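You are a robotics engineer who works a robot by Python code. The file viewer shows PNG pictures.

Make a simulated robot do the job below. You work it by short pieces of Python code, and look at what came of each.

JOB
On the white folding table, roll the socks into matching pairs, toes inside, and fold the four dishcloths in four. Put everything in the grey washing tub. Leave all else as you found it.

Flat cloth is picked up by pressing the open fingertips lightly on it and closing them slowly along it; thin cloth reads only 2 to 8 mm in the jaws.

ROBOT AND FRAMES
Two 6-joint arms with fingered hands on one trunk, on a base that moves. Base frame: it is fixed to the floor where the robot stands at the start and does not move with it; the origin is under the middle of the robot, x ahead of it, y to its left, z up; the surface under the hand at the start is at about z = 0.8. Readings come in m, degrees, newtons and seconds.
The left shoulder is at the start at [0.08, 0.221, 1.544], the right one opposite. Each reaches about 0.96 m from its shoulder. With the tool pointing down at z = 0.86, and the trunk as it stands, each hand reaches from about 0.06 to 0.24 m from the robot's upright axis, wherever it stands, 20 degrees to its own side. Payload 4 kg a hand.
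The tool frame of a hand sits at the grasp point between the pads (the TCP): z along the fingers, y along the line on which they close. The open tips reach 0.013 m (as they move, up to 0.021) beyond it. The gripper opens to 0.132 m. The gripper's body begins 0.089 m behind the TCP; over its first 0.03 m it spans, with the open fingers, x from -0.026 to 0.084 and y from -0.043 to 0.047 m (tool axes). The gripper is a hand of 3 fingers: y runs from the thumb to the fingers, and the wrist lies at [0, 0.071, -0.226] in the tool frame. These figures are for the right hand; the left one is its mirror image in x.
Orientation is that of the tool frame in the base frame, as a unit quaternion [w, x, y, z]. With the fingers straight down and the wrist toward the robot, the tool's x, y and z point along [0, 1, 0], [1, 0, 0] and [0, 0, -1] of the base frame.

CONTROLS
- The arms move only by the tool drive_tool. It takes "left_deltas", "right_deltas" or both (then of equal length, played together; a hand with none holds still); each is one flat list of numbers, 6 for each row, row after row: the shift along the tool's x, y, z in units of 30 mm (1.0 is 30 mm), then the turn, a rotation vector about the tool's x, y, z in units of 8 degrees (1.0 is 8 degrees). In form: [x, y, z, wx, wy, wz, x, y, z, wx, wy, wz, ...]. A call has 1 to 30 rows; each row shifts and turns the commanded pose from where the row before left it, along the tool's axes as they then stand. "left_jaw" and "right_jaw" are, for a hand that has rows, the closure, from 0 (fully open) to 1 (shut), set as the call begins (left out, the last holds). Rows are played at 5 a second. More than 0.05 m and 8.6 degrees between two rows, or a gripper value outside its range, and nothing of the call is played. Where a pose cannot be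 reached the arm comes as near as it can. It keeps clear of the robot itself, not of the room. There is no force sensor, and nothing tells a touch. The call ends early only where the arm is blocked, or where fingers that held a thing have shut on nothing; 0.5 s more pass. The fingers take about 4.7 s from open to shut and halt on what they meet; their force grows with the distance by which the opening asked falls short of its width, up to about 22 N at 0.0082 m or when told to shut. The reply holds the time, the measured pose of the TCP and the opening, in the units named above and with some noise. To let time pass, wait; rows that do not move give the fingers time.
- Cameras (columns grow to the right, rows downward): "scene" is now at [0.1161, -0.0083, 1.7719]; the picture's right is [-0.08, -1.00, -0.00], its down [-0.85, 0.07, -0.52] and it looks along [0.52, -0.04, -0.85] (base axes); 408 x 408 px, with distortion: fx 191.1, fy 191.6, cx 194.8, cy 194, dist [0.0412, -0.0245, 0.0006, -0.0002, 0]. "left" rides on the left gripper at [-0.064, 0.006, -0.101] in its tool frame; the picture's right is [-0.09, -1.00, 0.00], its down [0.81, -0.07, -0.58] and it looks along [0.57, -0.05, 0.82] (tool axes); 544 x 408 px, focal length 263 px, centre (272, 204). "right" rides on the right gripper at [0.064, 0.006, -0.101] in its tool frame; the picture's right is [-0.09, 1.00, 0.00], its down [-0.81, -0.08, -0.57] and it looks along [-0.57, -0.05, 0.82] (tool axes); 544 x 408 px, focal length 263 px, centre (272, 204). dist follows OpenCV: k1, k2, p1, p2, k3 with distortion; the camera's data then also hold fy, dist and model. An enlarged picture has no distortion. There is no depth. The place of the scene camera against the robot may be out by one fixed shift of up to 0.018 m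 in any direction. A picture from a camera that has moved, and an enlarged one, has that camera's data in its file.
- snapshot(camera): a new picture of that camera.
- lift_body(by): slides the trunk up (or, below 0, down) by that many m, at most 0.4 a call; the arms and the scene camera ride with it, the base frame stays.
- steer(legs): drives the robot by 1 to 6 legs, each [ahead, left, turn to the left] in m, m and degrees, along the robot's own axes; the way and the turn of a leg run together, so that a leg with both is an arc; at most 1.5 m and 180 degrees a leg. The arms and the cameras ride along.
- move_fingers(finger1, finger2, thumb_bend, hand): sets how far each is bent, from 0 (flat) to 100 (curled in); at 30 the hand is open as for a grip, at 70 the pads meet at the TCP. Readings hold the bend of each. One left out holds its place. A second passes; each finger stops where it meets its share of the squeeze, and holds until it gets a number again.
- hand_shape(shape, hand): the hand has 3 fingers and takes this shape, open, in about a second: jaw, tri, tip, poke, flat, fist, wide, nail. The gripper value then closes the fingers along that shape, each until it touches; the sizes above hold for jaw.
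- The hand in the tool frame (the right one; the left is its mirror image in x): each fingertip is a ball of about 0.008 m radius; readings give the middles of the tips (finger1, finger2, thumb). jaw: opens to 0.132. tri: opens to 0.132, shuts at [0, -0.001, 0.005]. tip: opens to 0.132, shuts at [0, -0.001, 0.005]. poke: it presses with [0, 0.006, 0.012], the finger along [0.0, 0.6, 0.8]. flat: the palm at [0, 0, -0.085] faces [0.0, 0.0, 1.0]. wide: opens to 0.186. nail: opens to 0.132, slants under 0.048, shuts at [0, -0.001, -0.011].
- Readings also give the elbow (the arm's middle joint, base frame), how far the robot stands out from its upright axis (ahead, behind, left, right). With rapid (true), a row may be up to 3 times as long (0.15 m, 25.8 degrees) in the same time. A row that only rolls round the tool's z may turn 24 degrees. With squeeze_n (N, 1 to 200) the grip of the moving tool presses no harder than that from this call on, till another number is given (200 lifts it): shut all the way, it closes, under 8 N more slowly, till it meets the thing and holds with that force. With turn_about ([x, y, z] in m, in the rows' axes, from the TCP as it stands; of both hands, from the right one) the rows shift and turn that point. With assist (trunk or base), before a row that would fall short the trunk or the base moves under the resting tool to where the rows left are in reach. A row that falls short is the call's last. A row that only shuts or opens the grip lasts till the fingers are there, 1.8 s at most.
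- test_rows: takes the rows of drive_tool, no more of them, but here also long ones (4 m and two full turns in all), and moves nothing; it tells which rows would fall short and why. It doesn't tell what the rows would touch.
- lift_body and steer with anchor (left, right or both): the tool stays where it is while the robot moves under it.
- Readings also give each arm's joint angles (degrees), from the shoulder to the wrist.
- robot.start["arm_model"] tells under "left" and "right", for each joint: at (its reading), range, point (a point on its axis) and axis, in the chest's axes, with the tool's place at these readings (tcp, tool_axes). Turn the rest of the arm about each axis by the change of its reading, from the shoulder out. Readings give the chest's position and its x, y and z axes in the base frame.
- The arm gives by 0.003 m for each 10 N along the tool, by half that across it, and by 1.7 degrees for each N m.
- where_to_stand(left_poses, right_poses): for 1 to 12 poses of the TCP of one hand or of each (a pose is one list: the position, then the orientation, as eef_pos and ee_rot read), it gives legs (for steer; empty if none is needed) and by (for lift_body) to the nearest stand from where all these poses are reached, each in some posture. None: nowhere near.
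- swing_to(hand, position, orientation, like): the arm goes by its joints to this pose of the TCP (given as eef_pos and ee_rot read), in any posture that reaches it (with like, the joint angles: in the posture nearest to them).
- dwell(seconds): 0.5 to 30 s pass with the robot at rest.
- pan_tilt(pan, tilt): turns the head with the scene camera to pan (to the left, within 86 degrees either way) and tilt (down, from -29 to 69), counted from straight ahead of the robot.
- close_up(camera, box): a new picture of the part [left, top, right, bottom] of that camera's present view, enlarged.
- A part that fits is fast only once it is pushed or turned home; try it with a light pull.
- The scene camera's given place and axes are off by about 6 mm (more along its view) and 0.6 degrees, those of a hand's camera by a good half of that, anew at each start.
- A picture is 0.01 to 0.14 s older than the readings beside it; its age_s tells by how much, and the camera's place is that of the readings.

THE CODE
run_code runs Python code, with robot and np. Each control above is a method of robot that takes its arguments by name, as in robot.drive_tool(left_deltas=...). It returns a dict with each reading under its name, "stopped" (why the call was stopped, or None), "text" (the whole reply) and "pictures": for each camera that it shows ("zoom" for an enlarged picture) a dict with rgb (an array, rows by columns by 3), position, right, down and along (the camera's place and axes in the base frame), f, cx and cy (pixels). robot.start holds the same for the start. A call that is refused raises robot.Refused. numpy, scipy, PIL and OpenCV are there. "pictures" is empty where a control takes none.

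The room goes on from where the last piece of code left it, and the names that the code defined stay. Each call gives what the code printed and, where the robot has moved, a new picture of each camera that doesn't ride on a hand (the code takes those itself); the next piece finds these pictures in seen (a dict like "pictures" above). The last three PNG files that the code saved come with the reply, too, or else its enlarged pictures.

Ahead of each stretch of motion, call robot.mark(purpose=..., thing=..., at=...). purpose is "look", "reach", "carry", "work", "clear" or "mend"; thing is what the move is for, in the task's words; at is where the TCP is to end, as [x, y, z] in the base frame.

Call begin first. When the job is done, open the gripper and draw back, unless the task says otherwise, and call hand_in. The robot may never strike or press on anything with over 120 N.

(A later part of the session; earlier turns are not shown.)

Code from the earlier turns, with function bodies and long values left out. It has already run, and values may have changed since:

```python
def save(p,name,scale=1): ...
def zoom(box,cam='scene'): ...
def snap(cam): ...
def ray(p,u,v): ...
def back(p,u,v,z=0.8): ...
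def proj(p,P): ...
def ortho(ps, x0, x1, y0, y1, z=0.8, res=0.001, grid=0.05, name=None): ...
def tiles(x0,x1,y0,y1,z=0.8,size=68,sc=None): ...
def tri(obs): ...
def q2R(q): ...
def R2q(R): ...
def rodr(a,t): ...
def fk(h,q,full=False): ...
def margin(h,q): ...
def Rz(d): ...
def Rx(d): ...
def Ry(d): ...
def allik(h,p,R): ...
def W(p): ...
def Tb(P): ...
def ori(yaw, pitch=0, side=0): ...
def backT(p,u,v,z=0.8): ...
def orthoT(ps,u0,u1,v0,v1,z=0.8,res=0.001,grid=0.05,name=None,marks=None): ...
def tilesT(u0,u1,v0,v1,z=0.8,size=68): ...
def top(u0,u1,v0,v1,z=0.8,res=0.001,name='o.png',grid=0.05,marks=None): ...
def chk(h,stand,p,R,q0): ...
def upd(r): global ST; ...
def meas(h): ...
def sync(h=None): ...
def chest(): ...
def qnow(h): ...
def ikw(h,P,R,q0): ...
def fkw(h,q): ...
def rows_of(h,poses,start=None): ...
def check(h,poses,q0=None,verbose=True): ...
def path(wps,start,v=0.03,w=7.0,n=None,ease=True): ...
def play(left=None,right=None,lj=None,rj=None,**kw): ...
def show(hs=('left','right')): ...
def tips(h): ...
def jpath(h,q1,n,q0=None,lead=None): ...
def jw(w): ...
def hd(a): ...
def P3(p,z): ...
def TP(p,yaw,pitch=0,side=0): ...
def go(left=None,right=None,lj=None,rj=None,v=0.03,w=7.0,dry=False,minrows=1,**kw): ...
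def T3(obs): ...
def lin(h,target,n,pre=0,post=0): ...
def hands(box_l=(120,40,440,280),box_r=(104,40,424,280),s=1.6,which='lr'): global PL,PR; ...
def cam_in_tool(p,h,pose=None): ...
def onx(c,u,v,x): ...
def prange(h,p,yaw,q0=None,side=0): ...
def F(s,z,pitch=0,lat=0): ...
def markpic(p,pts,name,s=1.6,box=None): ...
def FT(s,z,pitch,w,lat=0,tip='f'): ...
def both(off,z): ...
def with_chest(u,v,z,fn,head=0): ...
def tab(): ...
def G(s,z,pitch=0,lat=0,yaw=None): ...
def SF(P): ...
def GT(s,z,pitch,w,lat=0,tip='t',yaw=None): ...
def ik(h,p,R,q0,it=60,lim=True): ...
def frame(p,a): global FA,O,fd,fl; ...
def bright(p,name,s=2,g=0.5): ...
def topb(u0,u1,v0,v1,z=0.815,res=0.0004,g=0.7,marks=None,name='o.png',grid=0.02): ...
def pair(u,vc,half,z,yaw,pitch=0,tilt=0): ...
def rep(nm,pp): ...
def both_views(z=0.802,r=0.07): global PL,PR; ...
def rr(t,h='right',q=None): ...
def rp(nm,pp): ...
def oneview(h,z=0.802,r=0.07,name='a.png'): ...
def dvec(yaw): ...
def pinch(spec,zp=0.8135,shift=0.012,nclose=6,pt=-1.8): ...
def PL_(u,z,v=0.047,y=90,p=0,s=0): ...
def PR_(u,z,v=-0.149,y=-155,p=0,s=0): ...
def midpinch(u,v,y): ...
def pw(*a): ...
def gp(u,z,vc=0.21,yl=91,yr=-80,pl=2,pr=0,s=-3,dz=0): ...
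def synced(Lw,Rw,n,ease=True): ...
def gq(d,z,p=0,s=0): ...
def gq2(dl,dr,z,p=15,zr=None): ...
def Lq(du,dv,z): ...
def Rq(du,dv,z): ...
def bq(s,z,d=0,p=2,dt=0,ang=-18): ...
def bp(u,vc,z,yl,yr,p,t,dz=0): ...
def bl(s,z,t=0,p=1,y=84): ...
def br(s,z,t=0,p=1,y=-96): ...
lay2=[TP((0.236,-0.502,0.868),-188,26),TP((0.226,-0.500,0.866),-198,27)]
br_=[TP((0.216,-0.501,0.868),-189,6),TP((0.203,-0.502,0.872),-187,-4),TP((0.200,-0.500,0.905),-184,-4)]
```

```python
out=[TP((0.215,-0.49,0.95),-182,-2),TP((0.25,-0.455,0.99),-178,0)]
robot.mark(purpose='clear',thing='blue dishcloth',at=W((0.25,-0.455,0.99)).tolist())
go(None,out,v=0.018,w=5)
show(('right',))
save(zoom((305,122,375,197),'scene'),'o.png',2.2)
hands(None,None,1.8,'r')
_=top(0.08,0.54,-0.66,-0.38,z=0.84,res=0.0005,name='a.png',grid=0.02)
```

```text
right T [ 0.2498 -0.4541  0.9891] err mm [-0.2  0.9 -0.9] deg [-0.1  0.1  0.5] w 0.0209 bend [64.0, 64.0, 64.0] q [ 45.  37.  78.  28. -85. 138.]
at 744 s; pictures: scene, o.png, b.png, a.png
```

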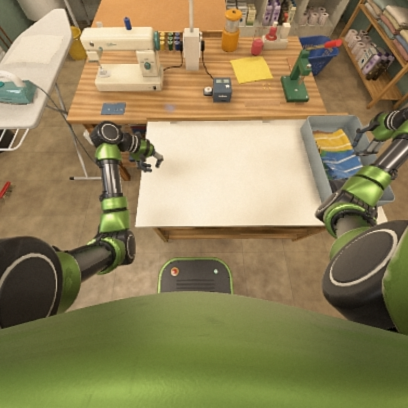

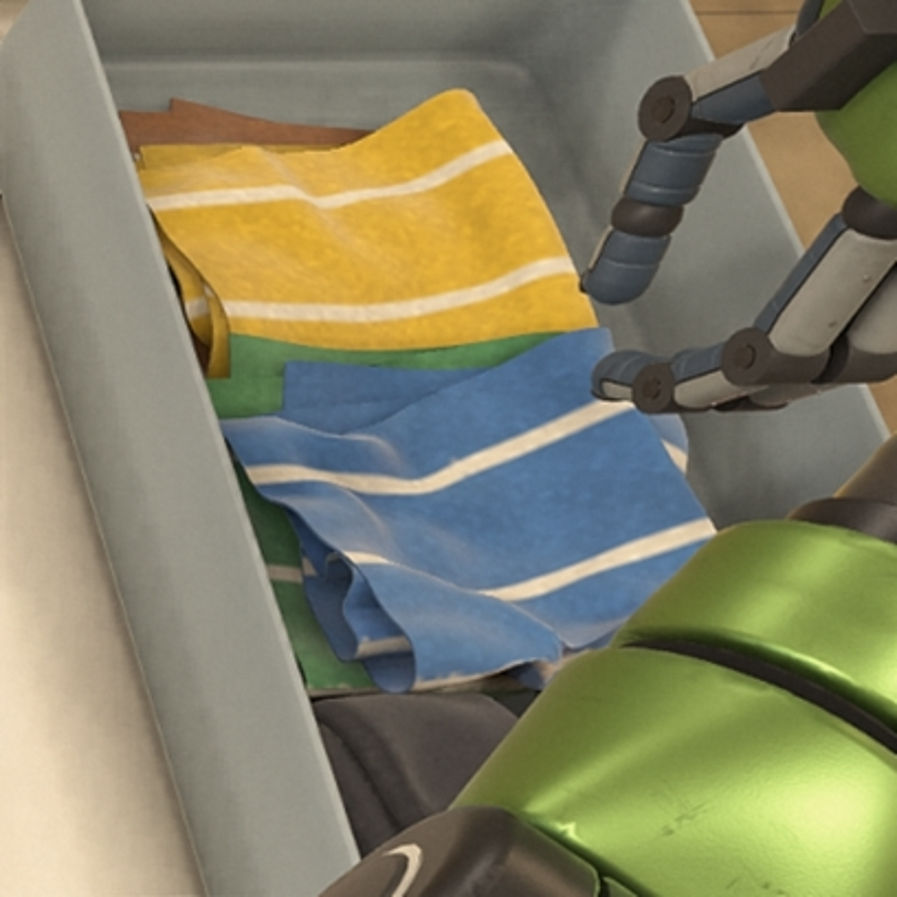

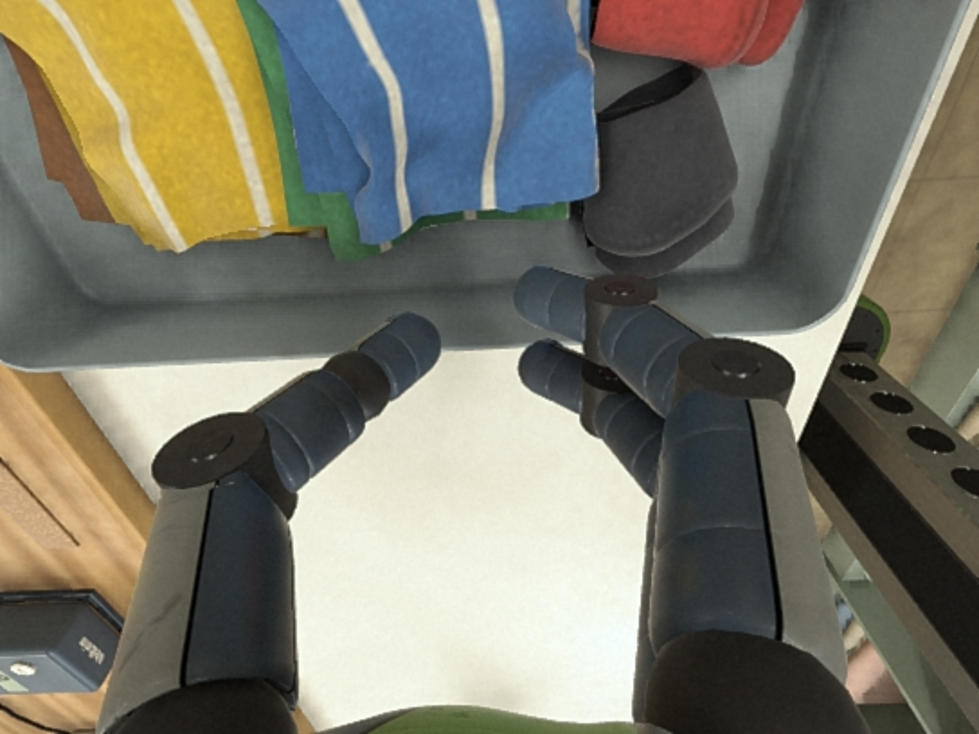

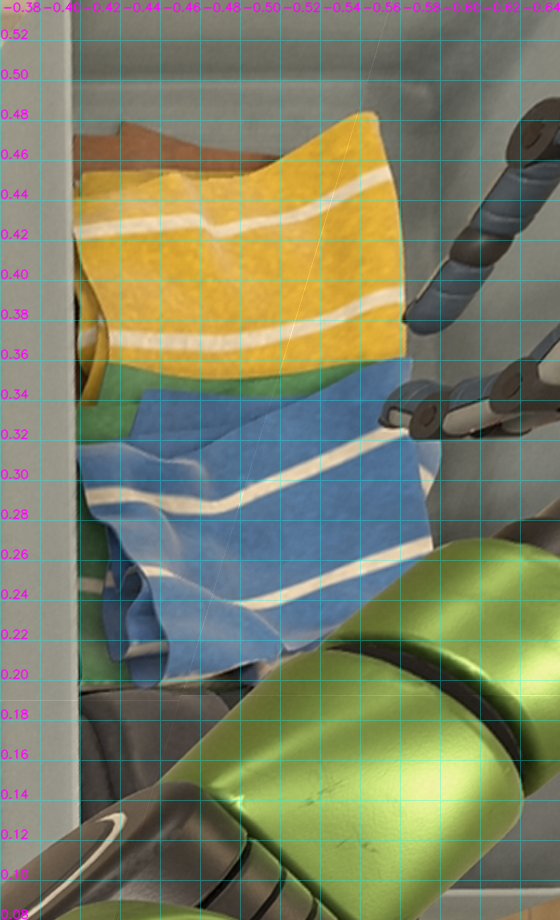

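```python
ZS=zoom((318,146,354,182),'scene'); save(ZS,'o.png',2)
ZR=zoom((140,0,360,165),'right'); save(ZR,'b.png',2)
print(ZS['rgb'].shape, ZR['rgb'].shape)
```

```text
(408, 408, 3) (408, 544, 3)
at 744 s; pictures: o.png, b.png
```

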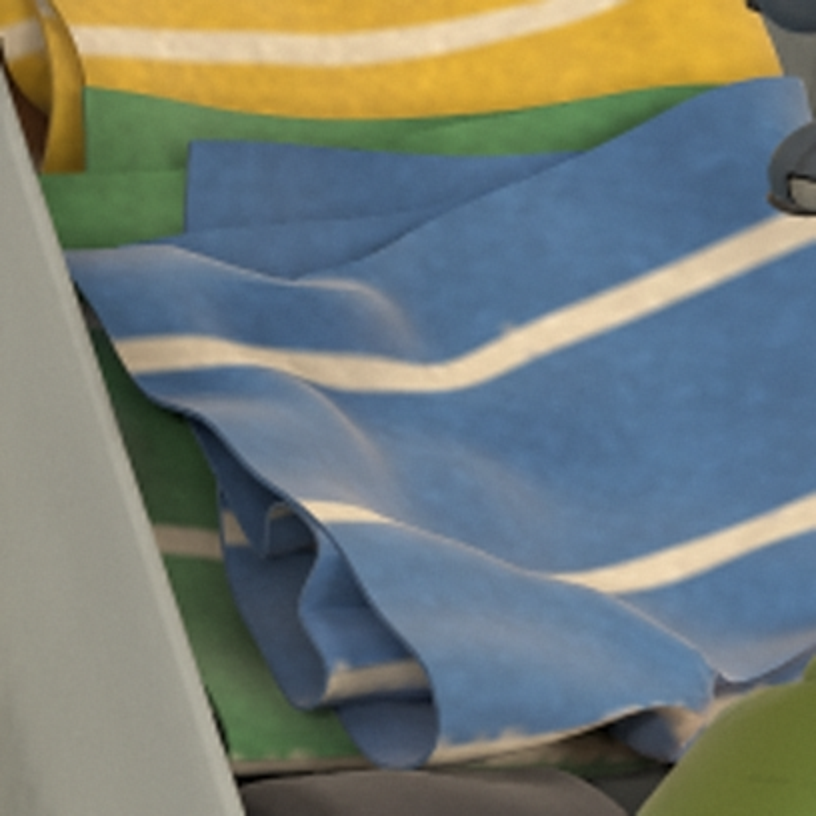

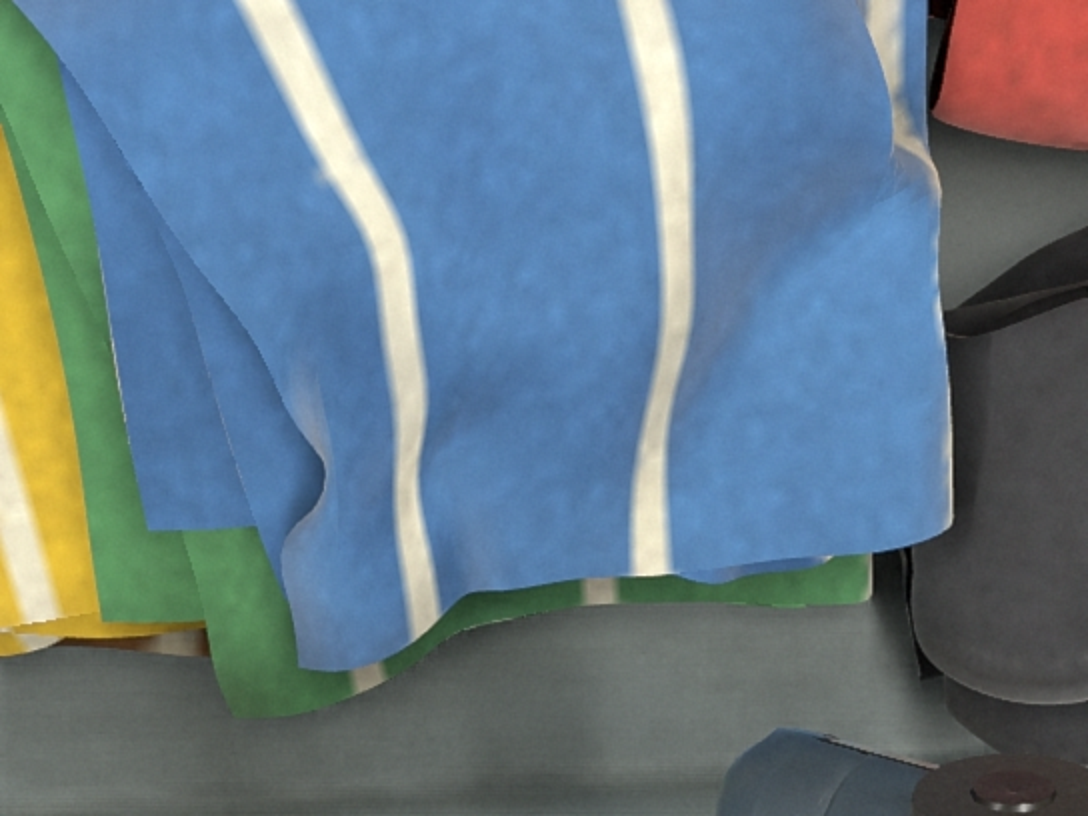

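```python
pairs={'top corner':((62,252),(300,668)),'low corner':((190,141),(148,530)),'stripe1 end':((122,358),(425,632)),'stripe2 end':((312,510),(651,574)),'fold left':((436,755),(952,523)),'green corner':((86,87),(103,620)),'stripe1 kink':((455,378),(385,225)),'pinch mark':((705,680),(905,150))}
for k,(a,b) in pairs.items():
    print(k,T3([(ZS,a[0]/2,a[1]/2),(ZR,b[0]/2,b[1]/2)]))
```

```text
top corner (array([ 0.3248, -0.4268,  0.8286]), array([0.1, 0.1]))
low corner (array([ 0.3474, -0.4569,  0.8342]), array([1.3, 1.3]))
stripe1 end (array([ 0.298 , -0.4324,  0.8286]), array([0.3, 0.3]))
stripe2 end (array([ 0.2506, -0.4467,  0.8467]), array([0.1, 0.1]))
fold left (array([ 0.1951, -0.4532,  0.8482]), array([1.2, 1.2]))
green corner (array([ 0.3624, -0.4398,  0.8324]), array([1.6, 1.6]))
stripe1 kink (array([ 0.2942, -0.503 ,  0.8259]), array([0.9, 0.9]))
pinch mark (array([ 0.2083, -0.509 ,  0.8516]), array([0.7, 0.7]))
at 744 s; pictures: none, as the robot has not moved
```

```python
Rw=[TP((0.235,-0.33,1.0),-160,2),TP((0.19,-0.15,0.98),-130,4)]
Lw=[TP((0.21,0.34,0.935),103,8),TP((0.195,0.33,0.945),106,8)]
go(Lw,Rw,dry=True,v=0.018)
robot.mark(purpose='clear',thing='grey washing tub',at=W((0.19,-0.15,0.98)).tolist())
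go(Lw,Rw,lj=0,rj=0,v=0.018,minrows=22)
show()
save(zoom((295,108,395,215),'scene'),'o.png',2.4)
save(snap('scene'),'a.png',2.2)
save(robot.start['pictures']['scene'],'b.png',2.2)
```

```text
left rows 19 min margin 12 max joint step 1 bad [] end q [   4.    8.  112.   48. -101.  120.]
right rows 19 min margin 9 max joint step 3 bad [] end q [  25.   11.  115.   44. -106.  126.]
left T [0.1946 0.3311 0.9445] err mm [-0.4  1.1 -0.5] deg [-0.3  0.1 -0.1] w 0.1317 bend [30.0, 30.0, 29.0] q [   4.    7.  113.   48. -102.  120.]
right T [ 0.1916 -0.148   0.9799] err mm [ 1.6  2.  -0.1] deg [ 0.  -0.3  0.6] w 0.1316 bend [30.0, 30.0, 30.0] q [  25.   11.  116.   44. -106.  126.]
at 750 s; pictures: scene, o.png, a.png, b.png
```

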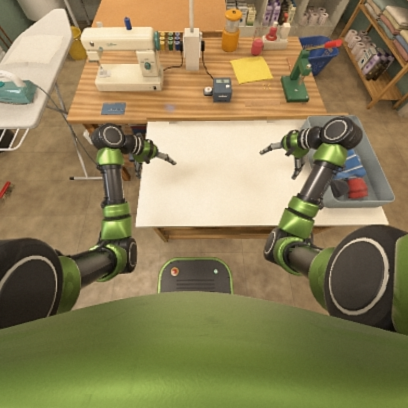

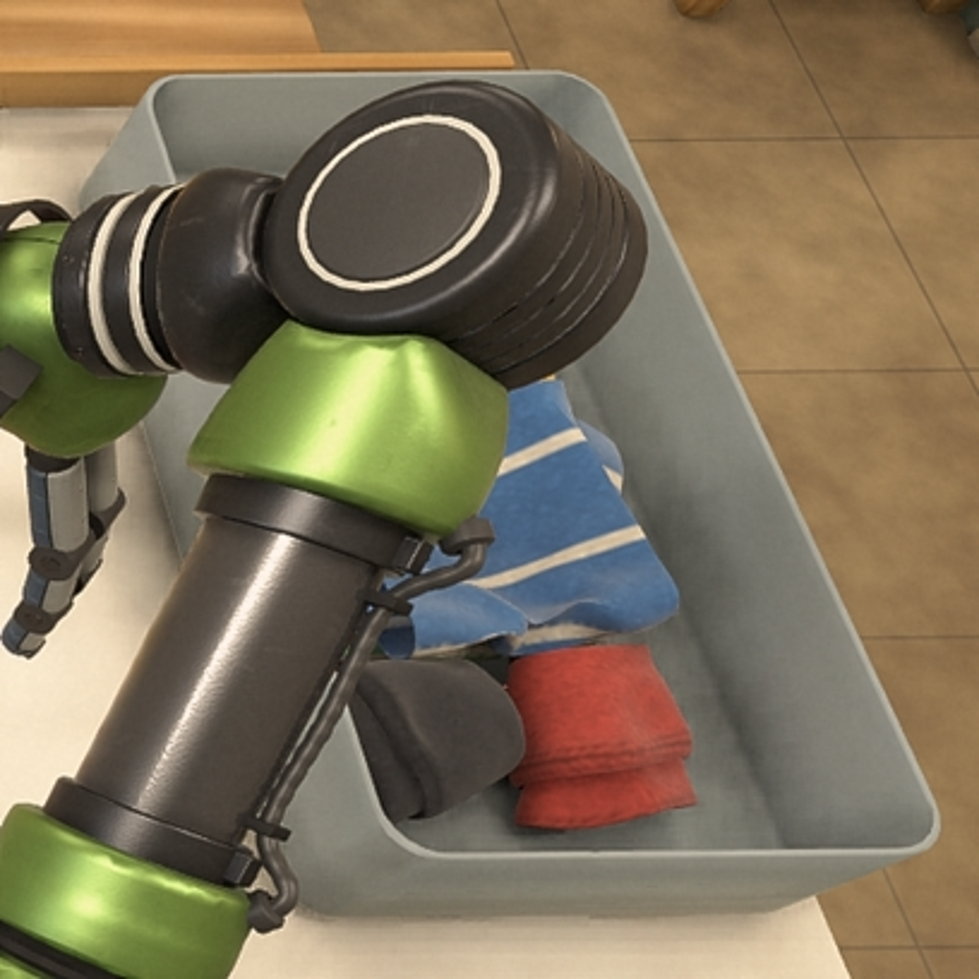

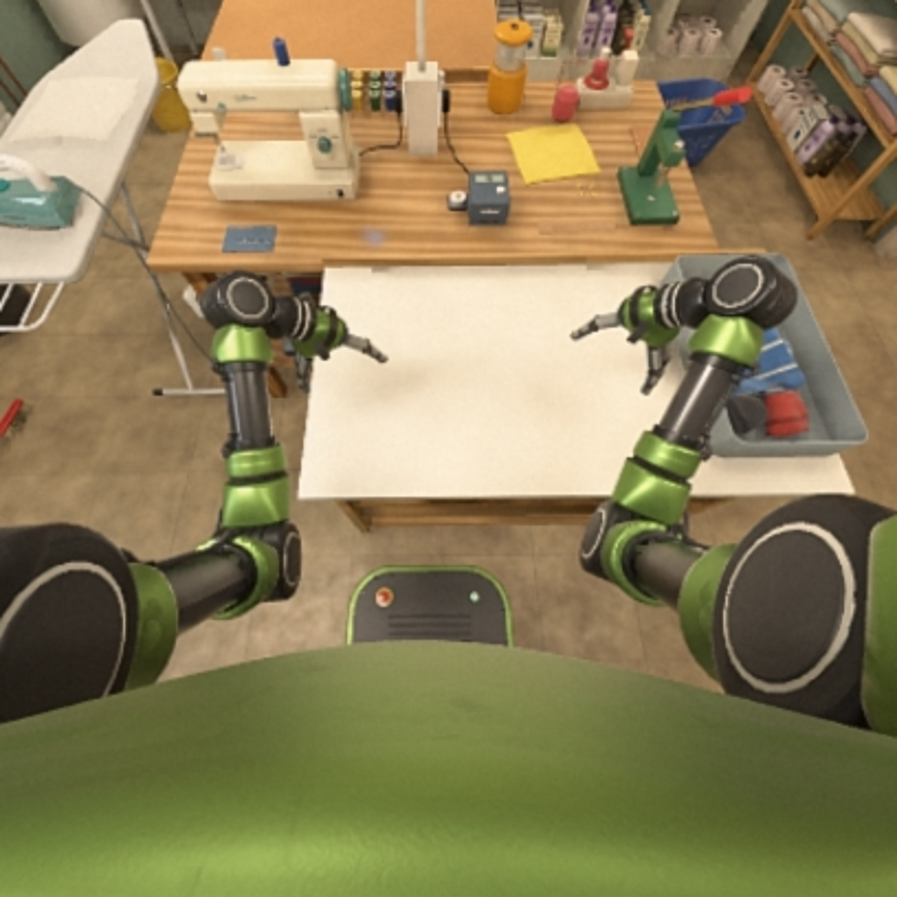

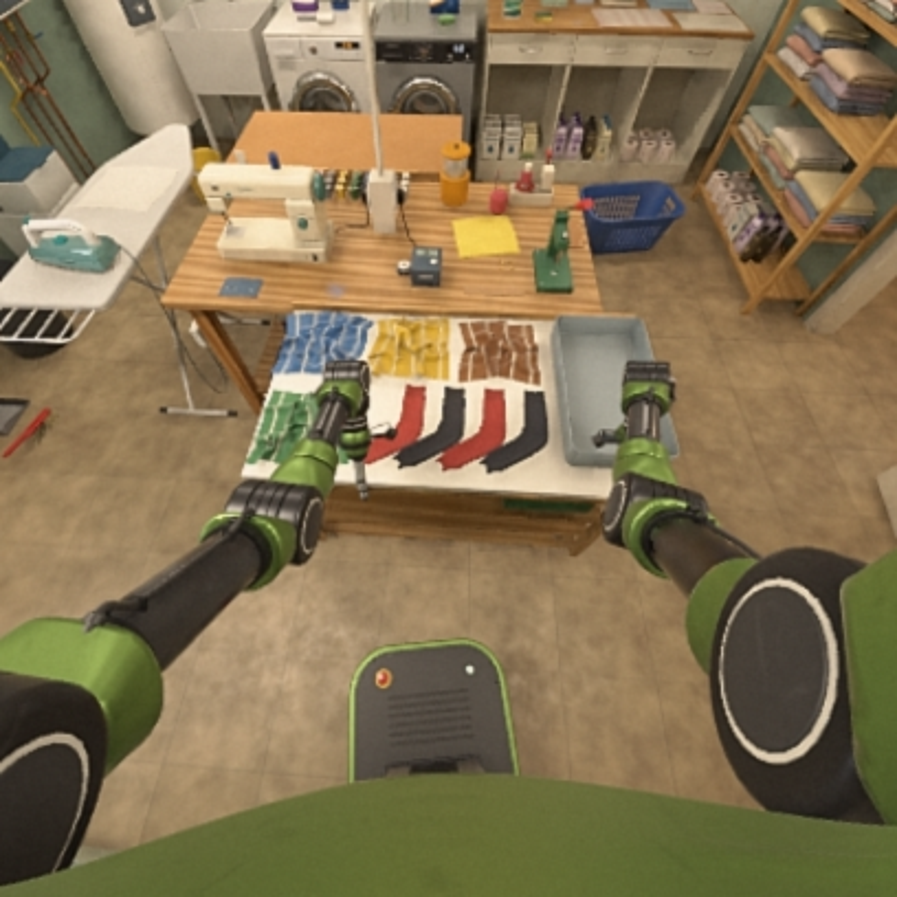

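```python
P0=robot.start['pictures']['scene']; P1=snap('scene')
it={'tub far-left':((560,317),(679,256),0.885),'tub far-right':((643,317),(786,256),0.885),'tub near-right':((678,453),(866,438),0.885),
    'press base':((554,290),(652,222),0.78),'yellow sheet':((486,236),(553,152),0.78),'blue card':((241,287),(249,238),0.78),'box':((426,283),(488,222),0.78)}
for k,(a,b,z) in it.items():
    A=backT(P0,a[0]/2.2,a[1]/2.2,z);B=backT(P1,b[0]/2.2,b[1]/2.2,z); print(k,np.round(A[:2],3),np.round(B[:2],3),'d mm',round(1000*np.linalg.norm((A-B)[:2])))
```

```text
tub far-left [ 0.517 -0.391] [ 0.526 -0.387] d mm 10
tub far-right [ 0.532 -0.629] [ 0.525 -0.625] d mm 8
tub near-right [ 0.087 -0.626] [ 0.085 -0.623] d mm 3
press base [ 0.756 -0.419] [ 0.755 -0.425] d mm 6
yellow sheet [ 1.037 -0.187] [ 1.042 -0.192] d mm 8
blue card [0.694 0.65 ] [0.698 0.652] d mm 5
box [0.762 0.02 ] [0.759 0.016] d mm 5
at 750 s; pictures: none, as the robot has not moved
```

Request:
hand_in()

```text
Handed in.
```

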